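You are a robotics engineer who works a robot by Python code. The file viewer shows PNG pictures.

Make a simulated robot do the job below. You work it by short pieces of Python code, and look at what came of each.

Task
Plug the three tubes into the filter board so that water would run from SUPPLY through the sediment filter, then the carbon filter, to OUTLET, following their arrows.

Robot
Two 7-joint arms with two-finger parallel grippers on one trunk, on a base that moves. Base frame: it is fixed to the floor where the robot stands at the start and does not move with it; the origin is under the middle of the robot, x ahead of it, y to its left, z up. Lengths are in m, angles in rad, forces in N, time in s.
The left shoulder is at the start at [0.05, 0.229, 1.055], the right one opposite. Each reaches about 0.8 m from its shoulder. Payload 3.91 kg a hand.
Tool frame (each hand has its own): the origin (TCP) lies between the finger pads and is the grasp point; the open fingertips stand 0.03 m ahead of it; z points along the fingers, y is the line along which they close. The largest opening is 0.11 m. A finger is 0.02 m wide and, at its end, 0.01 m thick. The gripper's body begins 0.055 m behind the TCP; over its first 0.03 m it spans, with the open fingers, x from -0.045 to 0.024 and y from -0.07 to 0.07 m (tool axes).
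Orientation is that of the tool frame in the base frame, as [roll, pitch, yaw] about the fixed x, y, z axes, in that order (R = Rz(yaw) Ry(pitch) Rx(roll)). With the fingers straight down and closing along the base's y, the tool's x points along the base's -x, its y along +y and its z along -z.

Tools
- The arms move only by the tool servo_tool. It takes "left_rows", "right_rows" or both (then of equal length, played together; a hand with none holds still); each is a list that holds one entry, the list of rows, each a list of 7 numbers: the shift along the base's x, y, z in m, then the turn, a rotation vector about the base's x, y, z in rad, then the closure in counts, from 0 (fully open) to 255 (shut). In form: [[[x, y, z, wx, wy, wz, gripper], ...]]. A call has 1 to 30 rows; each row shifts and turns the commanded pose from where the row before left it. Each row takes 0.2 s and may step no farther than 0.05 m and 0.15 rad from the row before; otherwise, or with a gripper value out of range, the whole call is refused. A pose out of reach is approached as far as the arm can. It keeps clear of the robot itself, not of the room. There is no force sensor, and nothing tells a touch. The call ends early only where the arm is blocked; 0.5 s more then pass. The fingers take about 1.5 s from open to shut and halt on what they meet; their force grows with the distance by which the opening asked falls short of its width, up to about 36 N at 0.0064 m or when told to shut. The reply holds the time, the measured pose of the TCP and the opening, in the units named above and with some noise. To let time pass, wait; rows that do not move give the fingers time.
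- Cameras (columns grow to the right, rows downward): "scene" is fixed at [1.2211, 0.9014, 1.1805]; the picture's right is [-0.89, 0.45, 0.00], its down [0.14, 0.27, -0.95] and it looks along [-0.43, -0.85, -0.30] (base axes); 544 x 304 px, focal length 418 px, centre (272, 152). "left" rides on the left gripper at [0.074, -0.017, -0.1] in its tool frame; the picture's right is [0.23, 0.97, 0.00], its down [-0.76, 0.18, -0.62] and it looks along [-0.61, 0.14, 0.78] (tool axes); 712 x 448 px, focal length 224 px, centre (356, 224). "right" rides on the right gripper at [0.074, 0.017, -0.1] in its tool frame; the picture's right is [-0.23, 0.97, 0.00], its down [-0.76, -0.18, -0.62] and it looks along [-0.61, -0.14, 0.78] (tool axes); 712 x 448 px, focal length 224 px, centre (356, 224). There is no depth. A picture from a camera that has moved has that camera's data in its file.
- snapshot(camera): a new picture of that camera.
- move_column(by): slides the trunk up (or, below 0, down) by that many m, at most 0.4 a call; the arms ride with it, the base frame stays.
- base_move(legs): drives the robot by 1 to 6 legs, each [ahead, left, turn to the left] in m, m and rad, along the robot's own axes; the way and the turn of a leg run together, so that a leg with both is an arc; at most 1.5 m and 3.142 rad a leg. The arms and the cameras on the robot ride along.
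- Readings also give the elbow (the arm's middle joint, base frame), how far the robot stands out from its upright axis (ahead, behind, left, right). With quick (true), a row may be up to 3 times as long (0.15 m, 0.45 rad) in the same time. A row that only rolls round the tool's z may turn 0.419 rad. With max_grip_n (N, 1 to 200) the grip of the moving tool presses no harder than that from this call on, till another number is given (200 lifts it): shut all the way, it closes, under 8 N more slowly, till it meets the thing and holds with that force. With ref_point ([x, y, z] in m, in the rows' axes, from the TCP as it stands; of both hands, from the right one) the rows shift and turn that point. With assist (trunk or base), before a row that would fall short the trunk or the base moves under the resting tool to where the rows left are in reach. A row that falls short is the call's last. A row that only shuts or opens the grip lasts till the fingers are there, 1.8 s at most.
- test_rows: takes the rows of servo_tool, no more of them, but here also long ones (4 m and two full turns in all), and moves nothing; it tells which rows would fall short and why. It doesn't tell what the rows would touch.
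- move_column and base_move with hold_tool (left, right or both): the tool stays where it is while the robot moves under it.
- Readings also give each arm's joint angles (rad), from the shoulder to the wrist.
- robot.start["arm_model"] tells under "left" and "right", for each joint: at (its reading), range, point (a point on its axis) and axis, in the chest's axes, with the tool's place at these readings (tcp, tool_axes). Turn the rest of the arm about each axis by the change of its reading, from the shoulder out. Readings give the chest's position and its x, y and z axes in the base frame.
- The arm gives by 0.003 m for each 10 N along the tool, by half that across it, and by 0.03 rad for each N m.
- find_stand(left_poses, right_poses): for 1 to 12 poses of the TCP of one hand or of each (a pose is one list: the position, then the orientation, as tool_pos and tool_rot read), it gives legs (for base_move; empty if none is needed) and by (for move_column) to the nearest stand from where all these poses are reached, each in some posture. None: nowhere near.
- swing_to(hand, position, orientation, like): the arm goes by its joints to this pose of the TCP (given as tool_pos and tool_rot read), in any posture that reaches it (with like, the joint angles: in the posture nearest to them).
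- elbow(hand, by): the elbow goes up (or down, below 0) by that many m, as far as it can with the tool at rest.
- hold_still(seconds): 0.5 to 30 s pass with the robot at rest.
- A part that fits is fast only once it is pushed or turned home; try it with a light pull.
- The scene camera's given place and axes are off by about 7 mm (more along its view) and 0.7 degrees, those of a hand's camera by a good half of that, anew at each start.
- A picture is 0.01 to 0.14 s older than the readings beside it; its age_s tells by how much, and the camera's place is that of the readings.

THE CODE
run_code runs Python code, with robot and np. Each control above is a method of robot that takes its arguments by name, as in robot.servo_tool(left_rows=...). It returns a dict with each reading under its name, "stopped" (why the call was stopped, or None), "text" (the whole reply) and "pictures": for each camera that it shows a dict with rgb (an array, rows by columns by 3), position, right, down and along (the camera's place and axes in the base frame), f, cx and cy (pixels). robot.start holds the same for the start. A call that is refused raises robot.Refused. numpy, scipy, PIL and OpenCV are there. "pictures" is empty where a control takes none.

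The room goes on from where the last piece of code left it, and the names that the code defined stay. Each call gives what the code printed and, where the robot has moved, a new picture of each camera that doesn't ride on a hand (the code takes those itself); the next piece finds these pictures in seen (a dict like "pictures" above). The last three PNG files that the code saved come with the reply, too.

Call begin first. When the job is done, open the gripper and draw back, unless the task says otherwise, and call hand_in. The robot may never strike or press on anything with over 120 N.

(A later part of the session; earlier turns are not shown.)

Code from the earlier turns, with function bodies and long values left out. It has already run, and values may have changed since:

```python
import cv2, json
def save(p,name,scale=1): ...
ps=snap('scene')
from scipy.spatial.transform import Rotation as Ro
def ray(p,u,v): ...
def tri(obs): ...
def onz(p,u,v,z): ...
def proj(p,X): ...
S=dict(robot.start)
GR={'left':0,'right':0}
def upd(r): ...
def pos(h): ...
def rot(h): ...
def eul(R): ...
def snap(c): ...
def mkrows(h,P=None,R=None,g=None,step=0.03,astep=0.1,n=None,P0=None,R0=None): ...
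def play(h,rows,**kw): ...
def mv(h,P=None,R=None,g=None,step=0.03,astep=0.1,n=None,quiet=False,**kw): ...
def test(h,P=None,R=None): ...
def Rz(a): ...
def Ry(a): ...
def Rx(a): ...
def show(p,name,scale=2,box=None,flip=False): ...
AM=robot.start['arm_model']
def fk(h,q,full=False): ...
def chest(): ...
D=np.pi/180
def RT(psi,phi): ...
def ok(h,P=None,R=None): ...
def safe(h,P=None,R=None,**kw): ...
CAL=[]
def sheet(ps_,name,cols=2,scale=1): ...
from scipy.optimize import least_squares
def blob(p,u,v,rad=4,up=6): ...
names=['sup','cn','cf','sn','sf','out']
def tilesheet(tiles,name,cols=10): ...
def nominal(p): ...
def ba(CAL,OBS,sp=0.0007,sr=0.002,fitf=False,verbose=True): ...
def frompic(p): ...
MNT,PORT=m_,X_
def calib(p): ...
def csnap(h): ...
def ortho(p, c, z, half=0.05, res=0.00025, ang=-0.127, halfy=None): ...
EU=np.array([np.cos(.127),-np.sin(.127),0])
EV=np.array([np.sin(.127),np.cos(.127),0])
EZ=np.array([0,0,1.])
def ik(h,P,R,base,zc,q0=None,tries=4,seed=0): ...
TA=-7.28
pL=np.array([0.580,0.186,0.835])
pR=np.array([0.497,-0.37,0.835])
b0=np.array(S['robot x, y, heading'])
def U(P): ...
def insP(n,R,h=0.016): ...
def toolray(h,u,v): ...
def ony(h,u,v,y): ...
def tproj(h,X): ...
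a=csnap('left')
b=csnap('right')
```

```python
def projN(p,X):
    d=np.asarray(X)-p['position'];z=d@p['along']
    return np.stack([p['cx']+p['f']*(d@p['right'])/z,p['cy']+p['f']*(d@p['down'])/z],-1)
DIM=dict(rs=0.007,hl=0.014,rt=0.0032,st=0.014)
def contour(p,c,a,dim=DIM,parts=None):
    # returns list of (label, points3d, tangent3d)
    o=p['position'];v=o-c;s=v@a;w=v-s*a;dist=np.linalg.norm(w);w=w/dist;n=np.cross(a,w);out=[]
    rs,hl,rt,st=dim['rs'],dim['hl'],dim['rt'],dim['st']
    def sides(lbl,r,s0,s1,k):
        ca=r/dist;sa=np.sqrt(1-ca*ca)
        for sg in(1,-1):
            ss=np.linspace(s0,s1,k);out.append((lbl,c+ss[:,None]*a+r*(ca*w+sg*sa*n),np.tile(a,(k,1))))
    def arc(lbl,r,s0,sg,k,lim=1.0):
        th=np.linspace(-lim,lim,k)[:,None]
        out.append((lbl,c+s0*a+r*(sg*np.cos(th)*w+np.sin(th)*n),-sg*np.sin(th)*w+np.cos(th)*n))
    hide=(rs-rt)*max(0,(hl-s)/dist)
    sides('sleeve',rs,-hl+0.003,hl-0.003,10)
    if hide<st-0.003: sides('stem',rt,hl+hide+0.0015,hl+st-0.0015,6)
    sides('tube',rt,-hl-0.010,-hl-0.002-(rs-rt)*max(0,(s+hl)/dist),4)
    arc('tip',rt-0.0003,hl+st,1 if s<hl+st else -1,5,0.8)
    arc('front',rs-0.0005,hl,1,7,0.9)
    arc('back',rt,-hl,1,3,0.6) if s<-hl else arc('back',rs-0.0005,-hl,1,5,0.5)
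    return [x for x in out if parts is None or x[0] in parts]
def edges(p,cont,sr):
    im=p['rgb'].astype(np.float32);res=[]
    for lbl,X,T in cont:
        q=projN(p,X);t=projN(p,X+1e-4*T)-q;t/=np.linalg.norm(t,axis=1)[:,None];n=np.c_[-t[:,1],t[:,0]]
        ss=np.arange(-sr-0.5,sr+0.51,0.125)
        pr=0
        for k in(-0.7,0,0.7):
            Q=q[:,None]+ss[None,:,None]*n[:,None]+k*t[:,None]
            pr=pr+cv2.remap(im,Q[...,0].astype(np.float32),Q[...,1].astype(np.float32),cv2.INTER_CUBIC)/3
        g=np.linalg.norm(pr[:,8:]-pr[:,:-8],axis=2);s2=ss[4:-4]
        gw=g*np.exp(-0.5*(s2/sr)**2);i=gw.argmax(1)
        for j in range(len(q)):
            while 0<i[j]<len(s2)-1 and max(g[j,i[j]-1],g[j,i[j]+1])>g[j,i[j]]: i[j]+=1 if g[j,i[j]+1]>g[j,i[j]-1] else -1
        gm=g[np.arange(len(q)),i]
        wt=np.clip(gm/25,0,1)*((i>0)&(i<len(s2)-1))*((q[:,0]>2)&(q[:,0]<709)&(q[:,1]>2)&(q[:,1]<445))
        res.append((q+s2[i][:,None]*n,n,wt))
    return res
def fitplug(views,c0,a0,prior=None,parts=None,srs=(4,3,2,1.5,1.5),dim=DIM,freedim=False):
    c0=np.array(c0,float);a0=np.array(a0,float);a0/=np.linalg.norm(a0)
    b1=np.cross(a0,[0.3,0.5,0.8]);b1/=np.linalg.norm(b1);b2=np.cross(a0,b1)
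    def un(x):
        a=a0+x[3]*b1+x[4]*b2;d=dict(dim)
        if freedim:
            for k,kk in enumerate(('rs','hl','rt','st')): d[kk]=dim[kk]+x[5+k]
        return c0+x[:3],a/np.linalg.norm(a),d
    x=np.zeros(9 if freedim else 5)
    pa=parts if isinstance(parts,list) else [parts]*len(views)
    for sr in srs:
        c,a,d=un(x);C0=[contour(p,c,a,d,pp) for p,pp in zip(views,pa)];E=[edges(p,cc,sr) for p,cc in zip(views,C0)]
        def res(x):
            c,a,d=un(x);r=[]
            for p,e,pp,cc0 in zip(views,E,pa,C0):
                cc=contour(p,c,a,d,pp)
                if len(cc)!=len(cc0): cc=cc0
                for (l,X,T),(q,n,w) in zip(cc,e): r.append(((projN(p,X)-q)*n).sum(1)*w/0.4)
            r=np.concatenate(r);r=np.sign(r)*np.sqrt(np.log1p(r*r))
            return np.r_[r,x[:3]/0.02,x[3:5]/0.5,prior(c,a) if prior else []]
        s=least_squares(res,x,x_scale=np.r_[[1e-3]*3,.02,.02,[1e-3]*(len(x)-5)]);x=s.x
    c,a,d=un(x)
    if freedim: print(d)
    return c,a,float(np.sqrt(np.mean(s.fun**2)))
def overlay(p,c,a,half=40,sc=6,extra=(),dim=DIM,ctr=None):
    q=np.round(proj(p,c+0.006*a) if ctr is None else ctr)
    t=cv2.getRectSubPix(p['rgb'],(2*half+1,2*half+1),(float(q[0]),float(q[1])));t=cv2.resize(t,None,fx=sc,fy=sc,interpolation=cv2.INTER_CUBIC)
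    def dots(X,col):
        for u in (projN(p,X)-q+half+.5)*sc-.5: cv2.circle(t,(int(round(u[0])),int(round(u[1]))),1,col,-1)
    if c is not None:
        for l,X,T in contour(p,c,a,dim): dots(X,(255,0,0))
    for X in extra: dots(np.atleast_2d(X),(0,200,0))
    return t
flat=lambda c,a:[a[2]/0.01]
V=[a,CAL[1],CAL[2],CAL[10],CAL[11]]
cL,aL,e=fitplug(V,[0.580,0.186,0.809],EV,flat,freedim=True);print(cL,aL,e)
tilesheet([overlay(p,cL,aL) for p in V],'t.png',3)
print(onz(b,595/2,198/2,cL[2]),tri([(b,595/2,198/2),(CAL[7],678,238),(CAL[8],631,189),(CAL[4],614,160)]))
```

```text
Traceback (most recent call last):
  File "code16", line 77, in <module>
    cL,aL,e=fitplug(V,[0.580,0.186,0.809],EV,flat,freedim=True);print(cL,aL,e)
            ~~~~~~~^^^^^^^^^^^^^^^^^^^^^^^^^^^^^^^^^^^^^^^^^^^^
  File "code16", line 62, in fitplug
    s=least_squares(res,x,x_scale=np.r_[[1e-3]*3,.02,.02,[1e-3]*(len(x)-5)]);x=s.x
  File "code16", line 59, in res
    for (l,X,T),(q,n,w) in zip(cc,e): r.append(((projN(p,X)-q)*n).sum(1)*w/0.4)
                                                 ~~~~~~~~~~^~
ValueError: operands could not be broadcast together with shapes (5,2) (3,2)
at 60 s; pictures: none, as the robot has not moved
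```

```python
def contour(p,c,a,dim=DIM,parts=None):
    o=p['position'];v=o-c;s=v@a;w=v-s*a;dist=np.linalg.norm(w);w=w/dist;n=np.cross(a,w);out=[]
    rs,hl,rt,st=dim['rs'],dim['hl'],dim['rt'],dim['st']
    def sides(lbl,r,s0,s1,k):
        ca=r/dist;sa=np.sqrt(1-ca*ca)
        for sg in(1,-1):
            ss=np.linspace(s0,s1,k);out.append((lbl,c+ss[:,None]*a+r*(ca*w+sg*sa*n),np.tile(a,(k,1))))
    def arc(lbl,r,s0,sg,k,lim=1.0):
        th=np.linspace(-lim,lim,k)[:,None]
        out.append((lbl,c+s0*a+r*(sg*np.cos(th)*w+np.sin(th)*n),-sg*np.sin(th)*w+np.cos(th)*n))
    hide=min((rs-rt)*max(0,(hl-s)/dist),st-0.004)
    sides('sleeve',rs,-hl+0.003,hl-0.003,10)
    sides('stem',rt,hl+hide+0.0015,hl+st-0.0015,6)
    sides('tube',rt,-hl-0.012,-hl-0.003-min(0.006,(rs-rt)*max(0,(s+hl)/dist)),4)
    arc('tip',rt-0.0003,hl+st,1 if s<hl+st else -1,5,0.8)
    arc('front',rs-0.0005,hl,1,7,0.9)
    arc('back',rt,-hl,1,5,0.6) if s<-hl else arc('back',rs-0.0005,-hl,1,5,0.5)
    return [x for x in out if parts is None or x[0] in parts]
cL,aL,e=fitplug(V,[0.580,0.186,0.809],EV,flat,freedim=True);print(cL,aL,e)
tilesheet([overlay(p,cL,aL) for p in V],'t.png',3)
print(onz(b,595/2,198/2,cL[2]),tri([(b,595/2,198/2),(CAL[7],678,238),(CAL[8],631,189),(CAL[4],614,160)]))
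```

```text
{'rs': np.float64(0.0066149888108464104), 'hl': np.float64(0.013919855469100628), 'rt': np.float64(0.002523113713784679), 'st': np.float64(0.015710525471241403)}
[0.5794 0.1848 0.811 ] [ 0.1849  0.9826 -0.0201] 0.7198428874004527
[ 0.4705 -0.3572  0.811 ] (array([ 0.4696, -0.355 ,  0.8149]), array([0.0023, 0.0009, 0.0018, 0.0013]))
at 60 s; pictures: t.png
```

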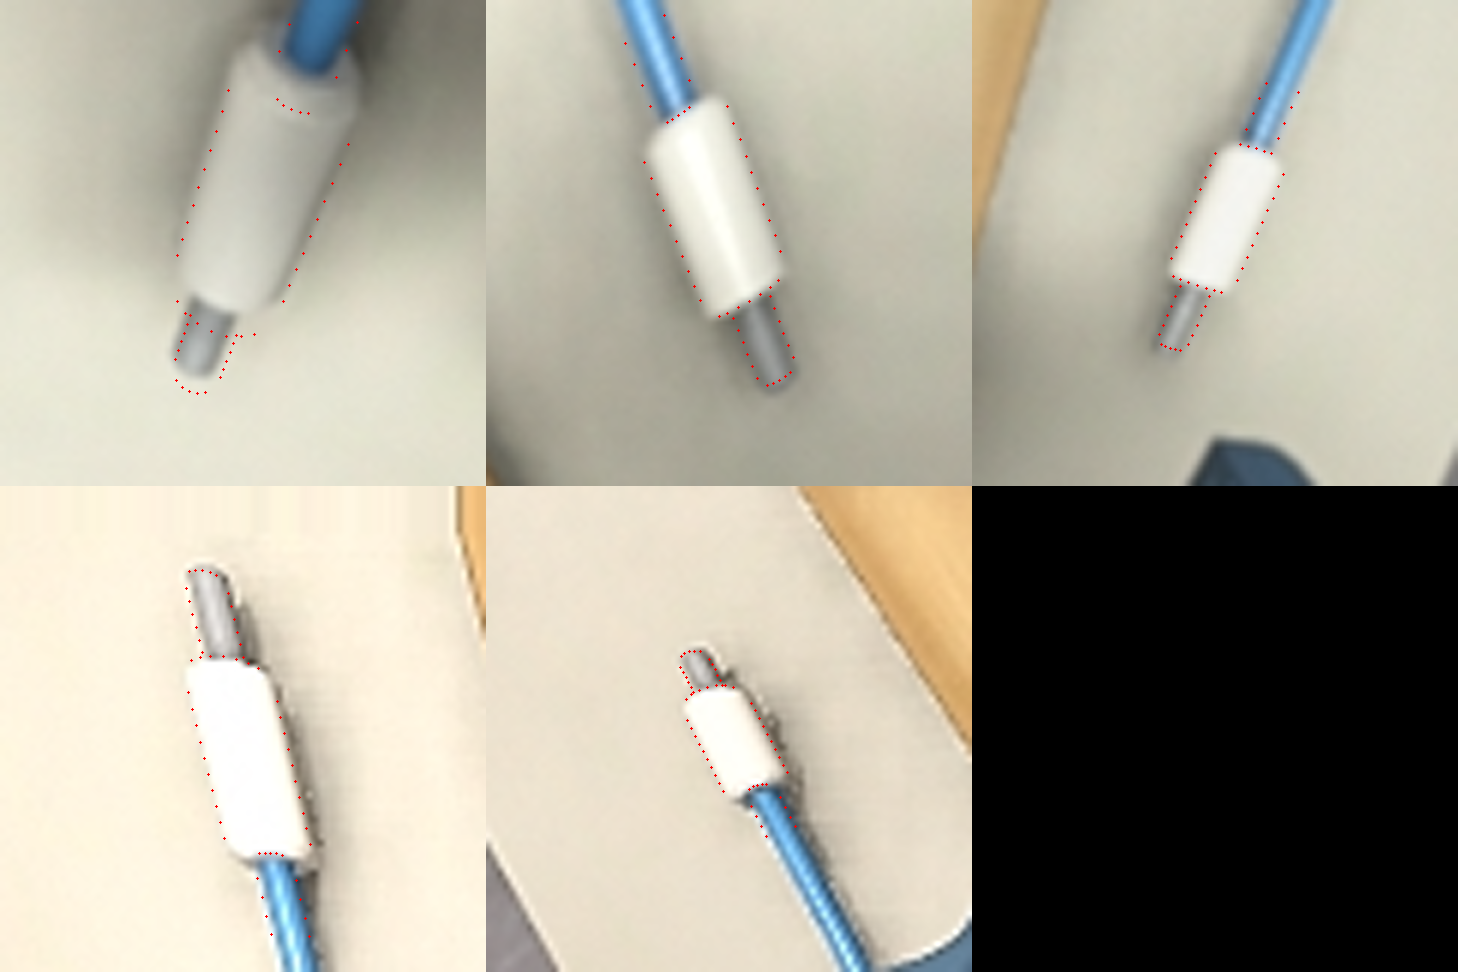

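```python
DIM.update(rs=0.0069,hl=0.014,rt=0.003,st=0.015)
TH=22
def Rgrasp(a,th=TH): return RT(np.degrees(np.arctan2(-a[1],-a[0])),90+th)
def mv2(PL=None,RL=None,PR=None,RR=None,gl=None,gr=None,step=0.025,astep=0.08,quiet=False,check=True,**kw):
    n=max(len(mkrows('left',PL,RL,step=step,astep=astep)),len(mkrows('right',PR,RR,step=step,astep=astep)))
    l=mkrows('left',PL,RL,gl,n=n);r_=mkrows('right',PR,RR,gr,n=n)
    for i in range(0,n,30):
        if check:
            t=robot.test_rows(left_rows=[l[i:i+30]],right_rows=[r_[i:i+30]])['text']
            if 'fall short' in t: print('SKIP',t);return False
        r=upd(robot.servo_tool(left_rows=[l[i:i+30]],right_rows=[r_[i:i+30]],**kw))
        if r['stopped'] or 'out of reach' in r['text']: print('STOP',r['stopped'],r['text']);return False
    GR['left']=l[-1][6];GR['right']=r_[-1][6]
    if not quiet:
        for h,P,R in(('left',PL,RL),('right',PR,RR)):
            print(h,pos(h),'err',None if P is None else pos(h)-P,None if R is None else Ro.from_matrix(R@rot(h).T).as_rotvec(),'open',S[h+'_opening'])
    return True
cR=np.array([0.4705,-0.3572,0.811]);aR=-EV.copy();aL=np.array([0.185,0.983,0])
VL=[];VR=[]
for da,dz in ((0.06,0.06),(0.025,0.05),(-0.011,0.055)):
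    mv2(cL+da*aL+dz*EZ,Rgrasp(aL),cR+da*aR+dz*EZ,Rgrasp(aR),quiet=True)
    robot.hold_still(seconds=0.5)
    VL.append(csnap('left'));VR.append(csnap('right'))
cL2,aL2,e=fitplug(VL,cL,aL,flat,srs=(6,4,3,2,2));print(cL2,aL2,e)
cR2,aR2,e=fitplug(VR,cR,aR,flat,srs=(6,4,3,2,2));print(cR2,aR2,e)
tilesheet([overlay(p,cL2,aL2,50,5) for p in VL]+[overlay(p,cR2,aR2,50,5) for p in VR],'t.png',3)
```

```text
[0.5786 0.1824 0.8115] [ 0.21    0.9777 -0.0012] 0.9088715237261503
[ 0.4702 -0.357   0.8092] [-0.2025 -0.9793  0.0043] 0.8196471431472526
at 64 s; pictures: scene, t.png
```

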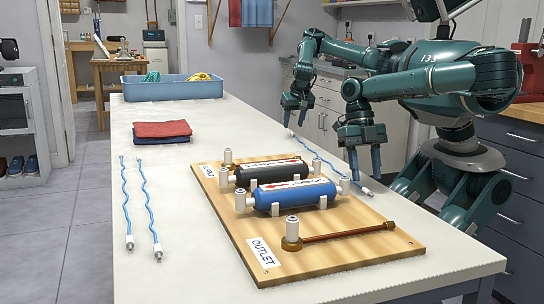

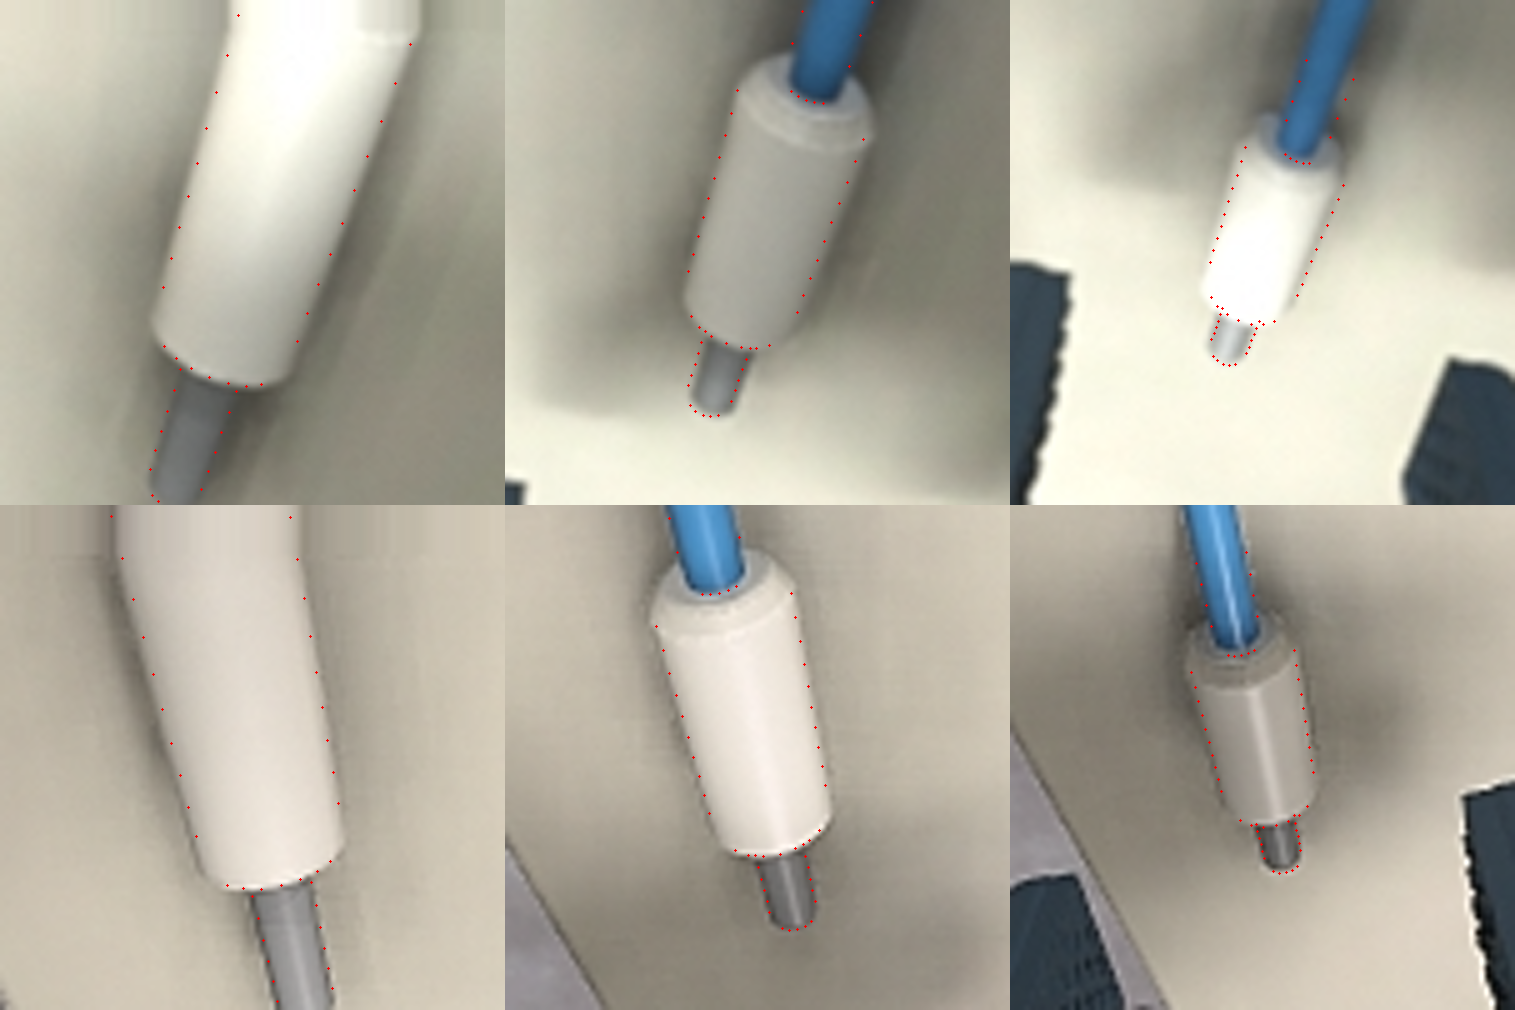

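```python
ZA=0.8102
def gtarget(c,a): return c-0.009*a+0.0217*EZ,Rgrasp(a)
def graspfit(h,c,a,srs=(4,3,2,2)):
    p=csnap(h)
    c2,a2,e=fitplug([p],c,a,lambda c,a:[a[2]/0.003,(c[2]-ZA)/0.0001],srs=srs)
    print(h,c2,a2,round(e,2),'in tool',p['tR'].T@(c2-p['tp']),p['tR'].T@a2)
    return p,c2,a2
def rel(h,p,P,R):
    # target for mv so that the step equals (P - best pose estimate of picture p)
    return pos(h)+P-p['tp'],R@p['tR'].T@rot(h)
cL=np.array([0.5788,0.1838,ZA]);aL=np.array([0.205,0.979,0]);cR=np.array([0.4702,-0.356,ZA]);aR=np.array([-0.2025,-0.979,0])
PL,RL=gtarget(cL,aL);PR,RR=gtarget(cR,aR)
mv2(PL+0.010*EZ,RL,PR+0.010*EZ,RR,gl=180,gr=180,step=0.01)
robot.hold_still(seconds=0.5)
pa,cL,aL=graspfit('left',cL,aL);pb,cR,aR=graspfit('right',cR,aR)
tilesheet([overlay(pa,cL,aL,70,5),overlay(pb,cR,aR,70,5)],'t.png',2)
```

```text
left [0.5769 0.1759 0.842 ] err [-0.0001  0.0009  0.0001] [-0.0005 -0.0023  0.0058] open 0.0327
right [ 0.4702 -0.3479  0.8426] err [-0.0018 -0.0007  0.0007] [ 0.0027  0.0029 -0.0015] open 0.0324
left [0.5787 0.1838 0.8102] [ 0.1984  0.9801 -0.0005] 0.9 in tool [ 0.0047 -0.0004  0.0338] [-0.9265  0.0116  0.3762]
right [ 0.4697 -0.3566  0.8102] [-0.2066 -0.9784  0.0009] 0.85 in tool [0.0033 0.0012 0.0325] [-0.9271 -0.0061  0.3747]
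at 66 s; pictures: scene, t.png
```

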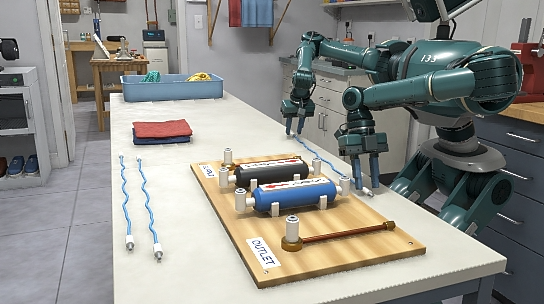

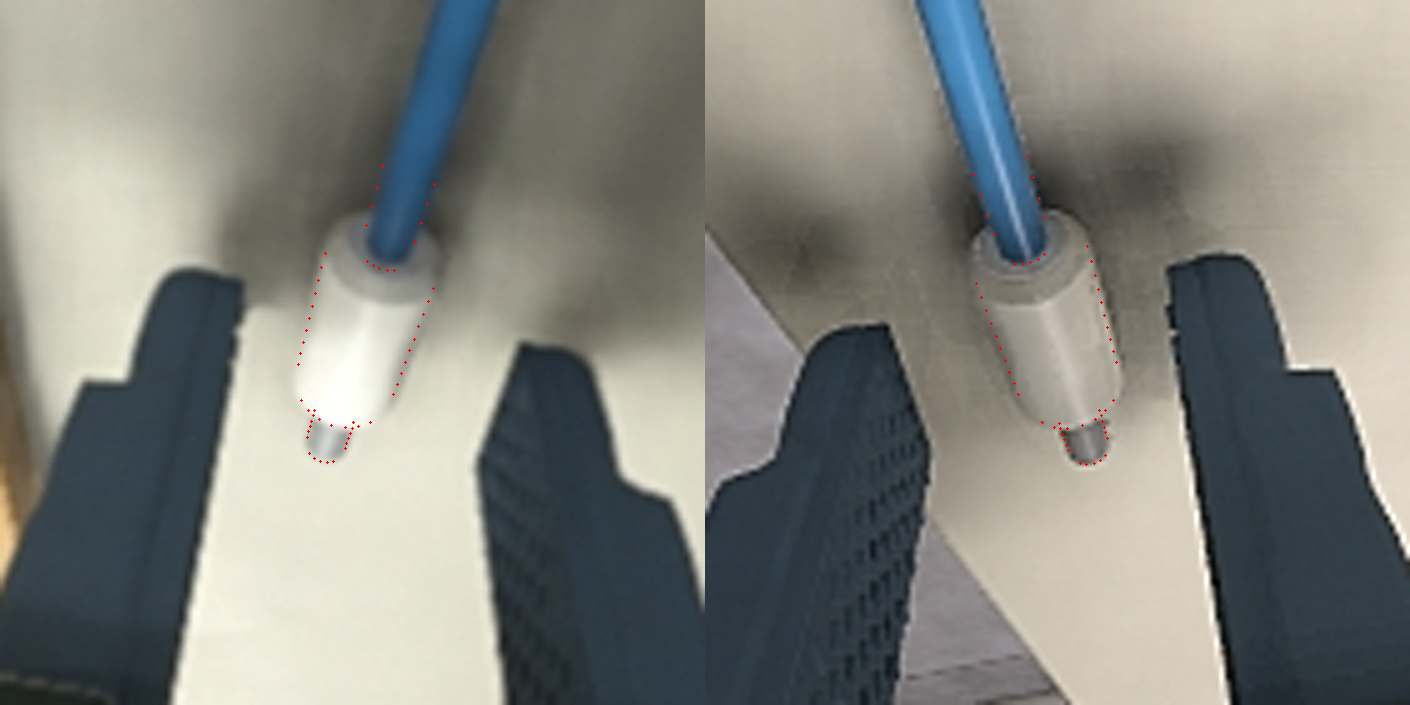

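```python
PL,RL=rel('left',pa,*gtarget(cL,aL));PR,RR=rel('right',pb,*gtarget(cR,aR))
mv2(PL,RL,PR,RR,step=0.004)
robot.hold_still(seconds=0.5)
pa,cL,aL=graspfit('left',cL,aL);pb,cR,aR=graspfit('right',cR,aR)
T=[overlay(pa,cL,aL,70,5),overlay(pb,cR,aR,70,5)]
z=[0,0,0,0,0,0]
for g in (205,220,255):
    upd(robot.servo_tool(left_rows=[[z+[g]]],right_rows=[[z+[g]]]))
GR.update(left=255,right=255)
upd(robot.hold_still(seconds=0.5))
print(S['left_opening'],S['right_opening'],pos('left'),pos('right'))
pa2=csnap('left');pb2=csnap('right')
T+=[overlay(pa2,cL,aL,70,5),overlay(pb2,cR,aR,70,5)]
tilesheet(T,'t.png',2)
```

```text
left [0.5784 0.1745 0.8319] err [ 0.0013 -0.0007  0.0013] [-0.0014 -0.0007  0.0014] open 0.0327
right [ 0.4725 -0.3464  0.8331] err [0.001  0.0019 0.0002] [-0.0012 -0.0009  0.0009] open 0.0324
left [0.5795 0.1837 0.8102] [ 0.1979  0.9802 -0.0028] 0.87 in tool [-0.0007  0.0008  0.0237] [-0.926   0.0023  0.3775]
right [ 0.4702 -0.3551  0.8102] [-0.2043 -0.9789  0.0009] 0.76 in tool [-0.0001 -0.0003  0.0238] [-0.9281  0.0033  0.3723]
0.0138 0.0132 [0.5784 0.1745 0.8323] [ 0.4724 -0.3463  0.8332]
at 70 s; pictures: scene, t.png
```

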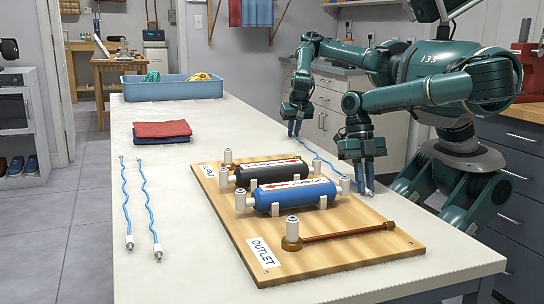

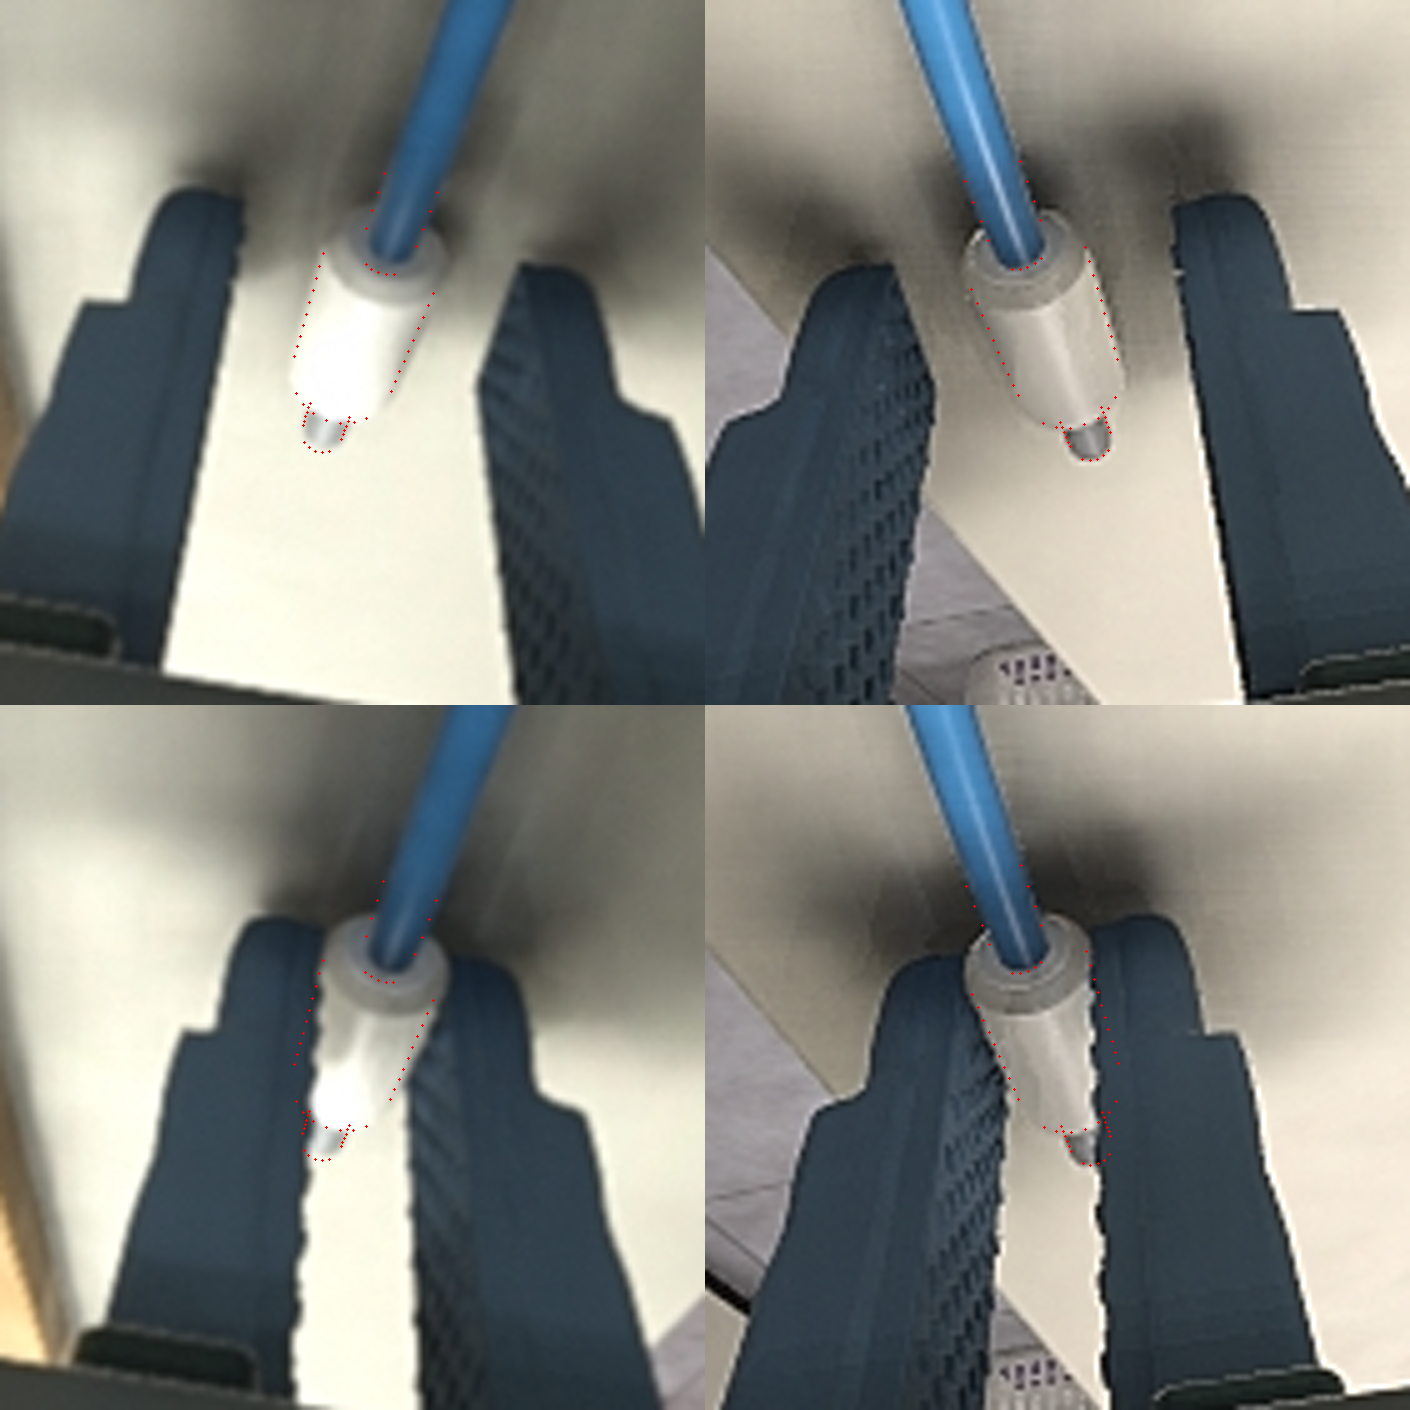

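```python
HOLD={'left':(np.array([-0.0007,0.0005,0.0237]),np.array([-0.927,0,0.375])),'right':(np.array([-0.0003,0,0.0237]),np.array([-0.927,0,0.375]))}
def plugpose(h): return pos(h)+rot(h)@HOLD[h][0],rot(h)@HOLD[h][1]
def toolfor(h,c,R): return np.array(c)-R@HOLD[h][0]
def arch(mid,ang,dist,al,dl=0,dr=0,**kw):
    # ang: direction (deg) from right plug to left plug; al: plug pitch below level (deg)
    e=np.array([np.cos(ang*D),np.sin(ang*D),0]);mid=np.array(mid)
    RL=RT(ang+180+dl,90+TH-al);RR=RT(ang+dr,90+TH-al)
    return mv2(toolfor('left',mid+e*dist/2,RL),RL,toolfor('right',mid-e*dist/2,RR),RR,**kw)
(c1,_),(c2,_)=plugpose('left'),plugpose('right');mid=(c1+c2)/2;d0=np.linalg.norm(c1-c2);an=np.degrees(np.arctan2(*(c1-c2)[1::-1]));print(mid,d0,an)
arch(mid+0.03*EZ,an,d0-0.004,0,step=0.01) and arch(mid+0.09*EZ,an,d0-0.025,25,step=0.015) and arch(mid+0.13*EZ+0.03*EU,an,d0-0.085,52)
print(S['left_joint angles'],S['right_joint angles'])
pa=csnap('left');pb=csnap('right');sheet([pa,pb],'l.png')
```

```text
[ 0.5251 -0.0856  0.811 ] 0.5501841028686477 78.53612053356703
left [0.5772 0.1733 0.861 ] err [-0.0008  0.0007 -0.0017] [ 0.0035  0.0074 -0.0057] open 0.0137
right [ 0.4724 -0.3456  0.8613] err [-0.0002 -0.0013 -0.0015] [-0.0042 -0.0007  0.0013] open 0.0132
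left [0.5771 0.1722 0.9232] err [-0.0008  0.0001 -0.0015] [-0.0011 -0.0034  0.0023] open 0.0137
right [ 0.4737 -0.3443  0.9244] err [ 0.001  -0.0004 -0.0003] [0.005  0.0077 0.0011] open 0.0132
left [0.6065 0.1492 0.9644] err [ 0.0027 -0.0002  0.0026] [0.0007 0.0013 0.0013] open 0.0137
right [ 0.5065 -0.3289  0.9619] err [ 0.0002 -0.0002  0.0003] [-0.0004 -0.0049 -0.0021] open 0.0132
[1.744, 1.056, -1.583, 1.707, -1.033, 1.4, -0.993] [1.969, 1.225, -1.834, 1.869, -1.002, 1.307, -0.915]
at 76 s; pictures: scene, l.png
```

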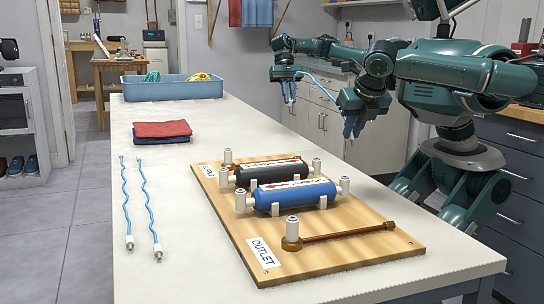

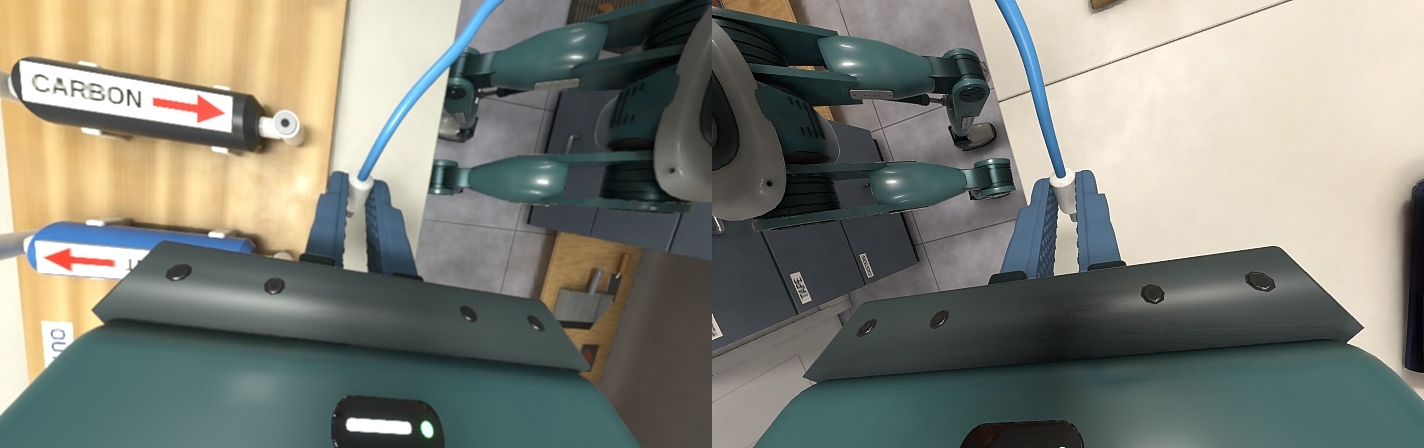

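```python
okk=arch([0.62,-0.04,0.96],85,0.40,75,dl=8,dr=-8) and arch([0.68,0.02,0.96],98,0.34,90,dl=15,dr=-28)
print(S['left_joint angles'],S['right_joint angles'])
if okk:
    RL=RT(-50,TH);RR=RT(50,TH)
    mv2(toolfor('left',PORT['sn']+0.075*EZ,RL),RL,toolfor('right',PORT['sup']+0.075*EZ,RR),RR)
print(S['left_joint angles'],S['right_joint angles'])
robot.hold_still(seconds=0.5)
pa=csnap('left');pb=csnap('right');show(pa,'l.png');show(pb,'r.png');show(snap('scene'),'s.png',4,(150,0,500,260))
```

```text
left [0.6345 0.1775 0.9751] err [-0.0025 -0.0002  0.0003] [-0.002  -0.0005  0.    ] open 0.0137
right [ 0.5972 -0.2576  0.9736] err [-0.0012 -0.0001 -0.0009] [-0.0009  0.0049  0.005 ] open 0.0135
left [0.6474 0.2091 0.9702] err [-0.0009  0.0006  0.0007] [ 0.0019  0.0011 -0.0019] open 0.0137
right [ 0.6958 -0.1689  0.9719] err [-0.0004 -0.      0.0027] [-0.0012  0.0002 -0.0028] open 0.0135
[1.459, 1.422, -1.491, 1.787, -0.574, 0.742, -1.161] [1.567, 0.689, -1.606, 1.332, -0.511, 0.778, -1.21]
left [0.6634 0.2349 0.9562] err [ 0.0022 -0.0002 -0.0021] [0.0023 0.0007 0.0017] open 0.0137
right [ 0.8153 -0.111   0.9555] err [ 0.0021 -0.     -0.0019] [-0.0025 -0.0026 -0.0042] open 0.0135
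[1.442, 1.501, -1.538, 1.897, -0.799, 0.442, -0.892] [1.573, 0.309, -1.703, 0.922, -0.578, 0.48, -1.007]
at 82 s; pictures: scene, l.png, r.png, s.png
```

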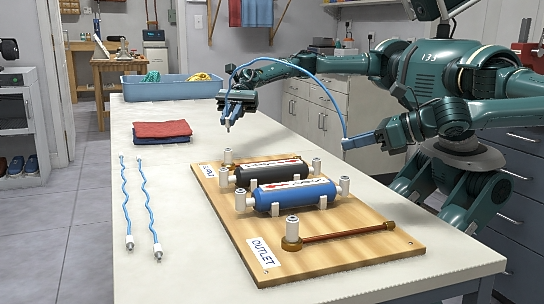

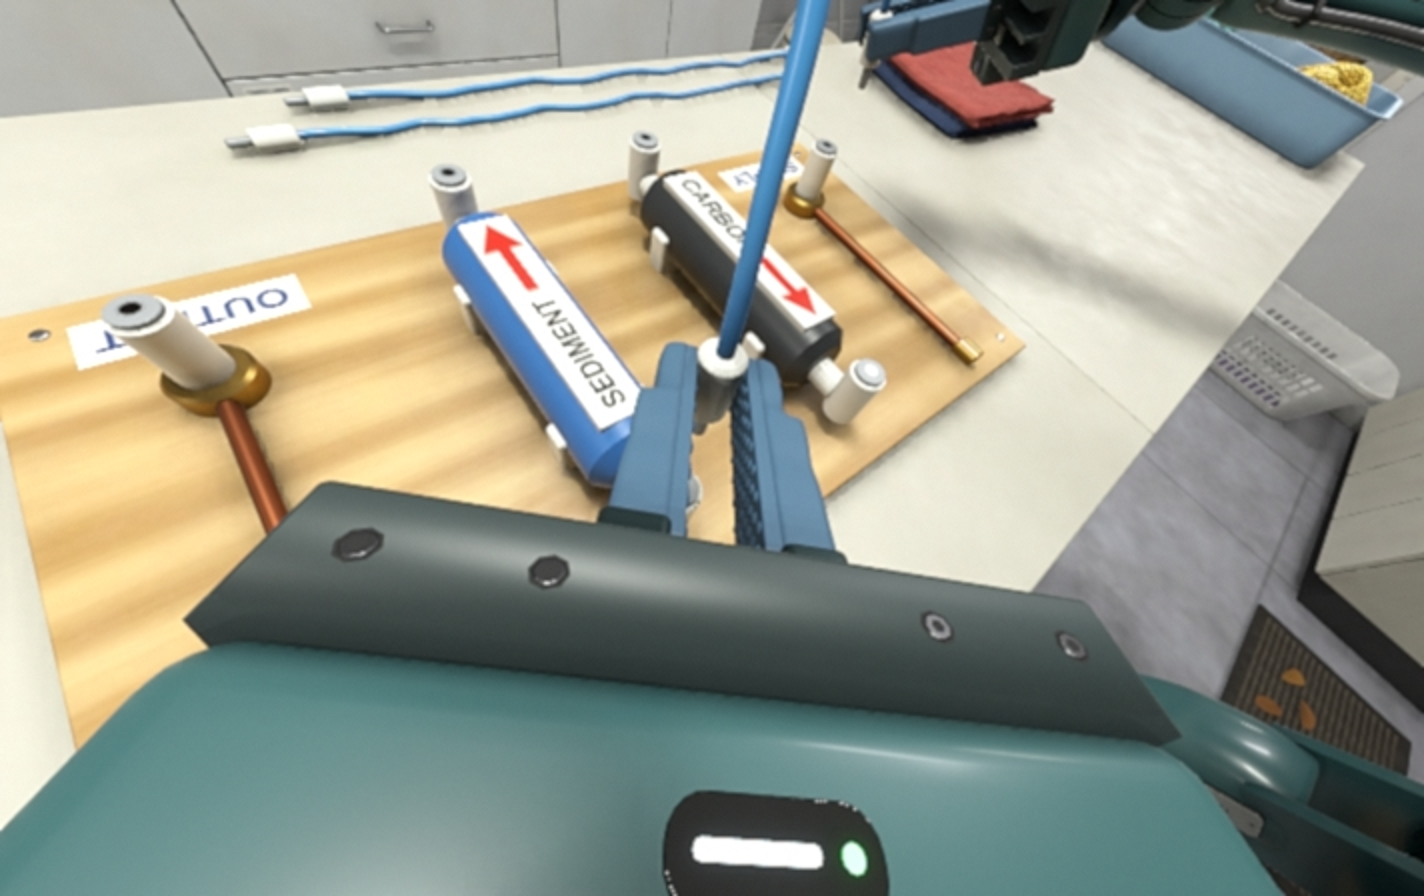

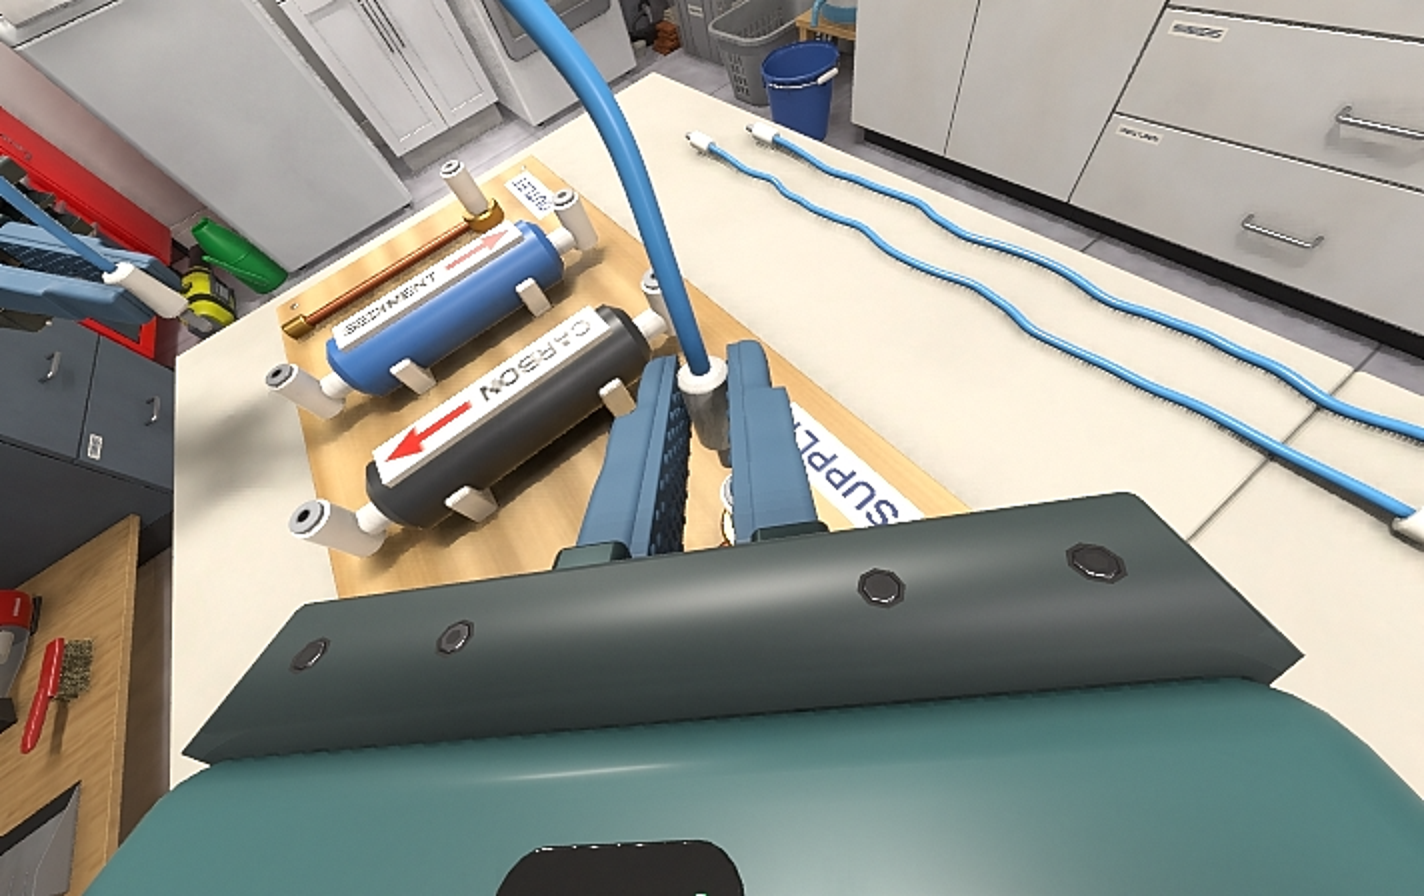

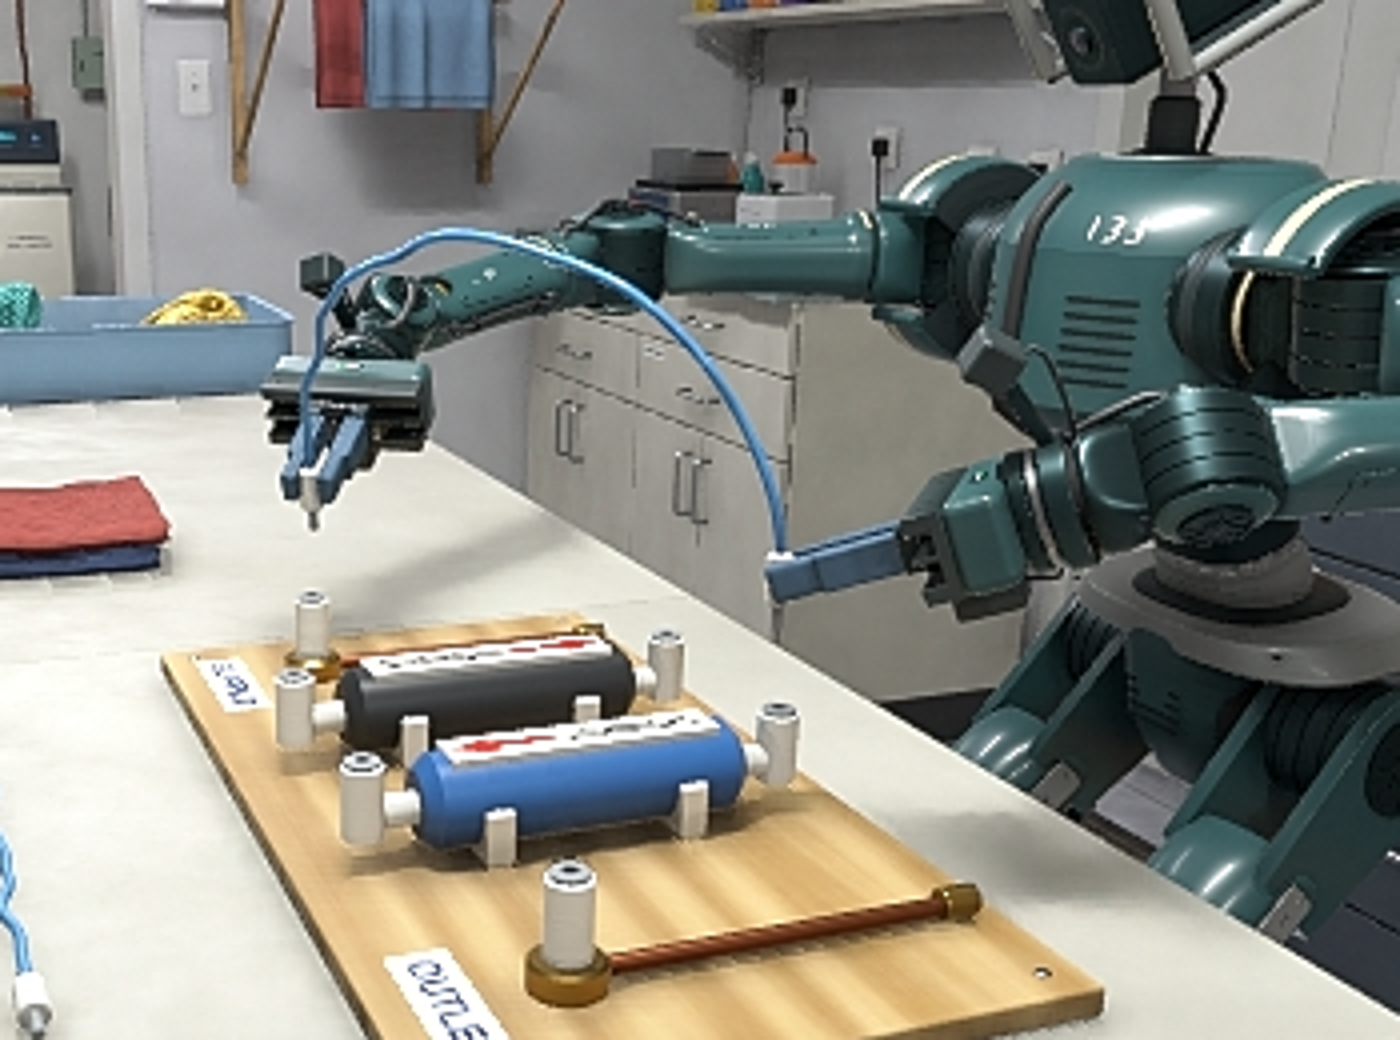

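```python
def loc(p,skip=(),verbose=True,sp=0.0008,sr=0.002,rad0=1.0):
    obs=[]
    for n in names:
        if n in skip: continue
        d=PORT[n]-p['position'];z=d@p['along']
        if z<0.05: continue
        q=proj(p,PORT[n])
        if not(12<q[0]<700 and 12<q[1]<436): continue
        c,ar=blob(p,*q,rad=max(2.6,0.0045*224/z*1.15)*rad0)
        if np.linalg.norm(c-q)<2.2*rad0 and np.linalg.norm(c-q)>=0: obs.append((n,c))
    t,Rc=MNT[p['cam']]
    def res(x):
        R=Ro.from_rotvec(x[3:]).as_matrix()@p['tR'];P=p['tp']+x[:3];r=[]
        for n,c in obs:
            d=(R@Rc).T@(PORT[n]-P-R@t);r+=list((np.array([356,224])+224.5*d[:2]/d[2]-c)/0.15)
        r=np.array(r);r=np.sign(r)*np.sqrt(4*np.log1p(r*r/4))
        return np.r_[r,x[:3]/sp,x[3:]/sr]
    s=least_squares(res,np.zeros(6),x_scale=1e-3);x=s.x
    p['tp']=p['tp']+x[:3];p['tR']=Ro.from_rotvec(x[3:]).as_matrix()@p['tR'];calib(p)
    if verbose: print('loc',p['cam'],x*1000,{n:np.round(proj(p,PORT[n])-c,2).tolist() for n,c in obs})
    return p
def ring(c,r,k=16): 
    t=np.linspace(0,2*np.pi,k,endpoint=False);return c+r*np.c_[np.cos(t),np.sin(t),0*t]
def pw(h,p): return p['tp']+p['tR']@HOLD[h][0],p['tR']@HOLD[h][1]
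def crop(p,X,half,size=480,marks=(),lines=()):
    q=np.round(proj(p,X));sc=size/(2*half+1)
    t=cv2.getRectSubPix(p['rgb'],(2*half+1,2*half+1),(float(q[0]),float(q[1])));t=cv2.resize(t,(size,size),interpolation=cv2.INTER_CUBIC)
    for X_,col in marks:
        for u in (projN(p,np.atleast_2d(X_))-q+half+.5)*sc-.5: cv2.circle(t,(int(round(u[0])),int(round(u[1]))),1,col,-1)
    return t
def pm(p,c,a,parts=('stem','tip','sleeve','front')): return (np.vstack([X for l,X,T in contour(p,c,a,parts=parts)]),(255,0,0))
mv2(toolfor('left',PORT['sn']+0.035*EZ,RL),RL,toolfor('right',PORT['sup']+0.035*EZ,RR),RR,step=0.01)
robot.hold_still(seconds=0.5)
pa=loc(csnap('left'),skip=('sn','sup'));pb=loc(csnap('right'),skip=('sn','sup','cf'));sc_=snap('scene')
# scene camera fit on the ports
def fitscene():
    p=dict(ps);obs={'out':(877,654),'sup':(684,447),'sf':(722,571),'sn':(1034,533),'cf':(670,507),'cn':(950,479)}
    obs={n:blob(ps,u/3-.33,v/3-.33,rad=2.2)[0] for n,(u,v) in obs.items()}
    Rc=Ro.from_matrix(np.array([ps['right'],ps['down'],ps['along']]).T).as_matrix()
    def st(x):
        p['position']=ps['position']+x[:3];p['right'],p['down'],p['along']=(Rc@Ro.from_rotvec(x[3:]).as_matrix()).T
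    def res(x):
        st(x);return np.r_[np.concatenate([(proj(p,PORT[n])-c)/0.2 for n,c in obs.items()]),x[:3]/0.012,x[3:]/0.012]
    s=least_squares(res,np.zeros(6),x_scale=1e-3);st(s.x);print(s.x,s.fun[:12]*0.2)
    return {k:p[k] for k in('position','right','down','along')}
SC=fitscene()
def ssnap(n=1):
    l=[snap('scene') for i in range(n)];p=l[0];p['rgb']=np.mean([x['rgb'] for x in l],0).round().astype(np.uint8);p.update(SC);return p
sc_.update(SC)
def look(h,n,own,oth,scn,parts=('stem','tip')):
    c,a=pw(h,own);tip=c+0.029*a;print(h,'tip-port',(tip-PORT[n])*1000,'axis',a)
    T=[]
    for p in(own,oth,scn):
        z=(PORT[n]-p['position'])@p['along'];half=int(0.028*p['f']/z)
        T.append(crop(p,PORT[n]+0.012*EZ,half,marks=[pm(p,c,a,parts),(ring(PORT[n],0.0033),(0,220,0))]))
    return T
tilesheet(look('left','sn',pa,pb,sc_)+look('right','sup',pb,pa,sc_),'t.png',3)
```

```text
left [0.6606 0.2331 0.9184] err [-0.0006 -0.002   0.0001] [0.0023 0.0007 0.0017] open 0.0137
right [ 0.8105 -0.1096  0.9185] err [-0.0027  0.0014  0.0011] [-0.001  -0.0024  0.0026] open 0.0135
loc left [ 0.5247  0.2572  0.0553  0.0714 -0.5028  0.7083] {'cn': [-0.02, -0.0], 'cf': [-0.01, -0.01], 'sf': [0.01, -0.0], 'out': [-0.0, 0.0]}
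loc right [ 0.6479  0.4753 -0.127   0.4486 -1.1257 -1.5874] {'cn': [0.02, -0.01], 'sf': [-0.08, 0.02], 'out': [0.06, -0.05]}
[ 0.0058  0.0097  0.0157  0.0075  0.0198 -0.0089] [-0.0908 -0.0221 -0.0814  0.2542  0.0446  0.0735  0.089   0.1639  0.0384 -0.2108  0.0091 -0.2636]
left tip-port [ 0.3611 -1.4899  6.3215] axis [ 0.001  -0.0023 -1.    ]
right tip-port [-1.1375  2.0312  6.6942] axis [ 0.      0.0008 -1.    ]
at 84 s; pictures: scene, t.png
```

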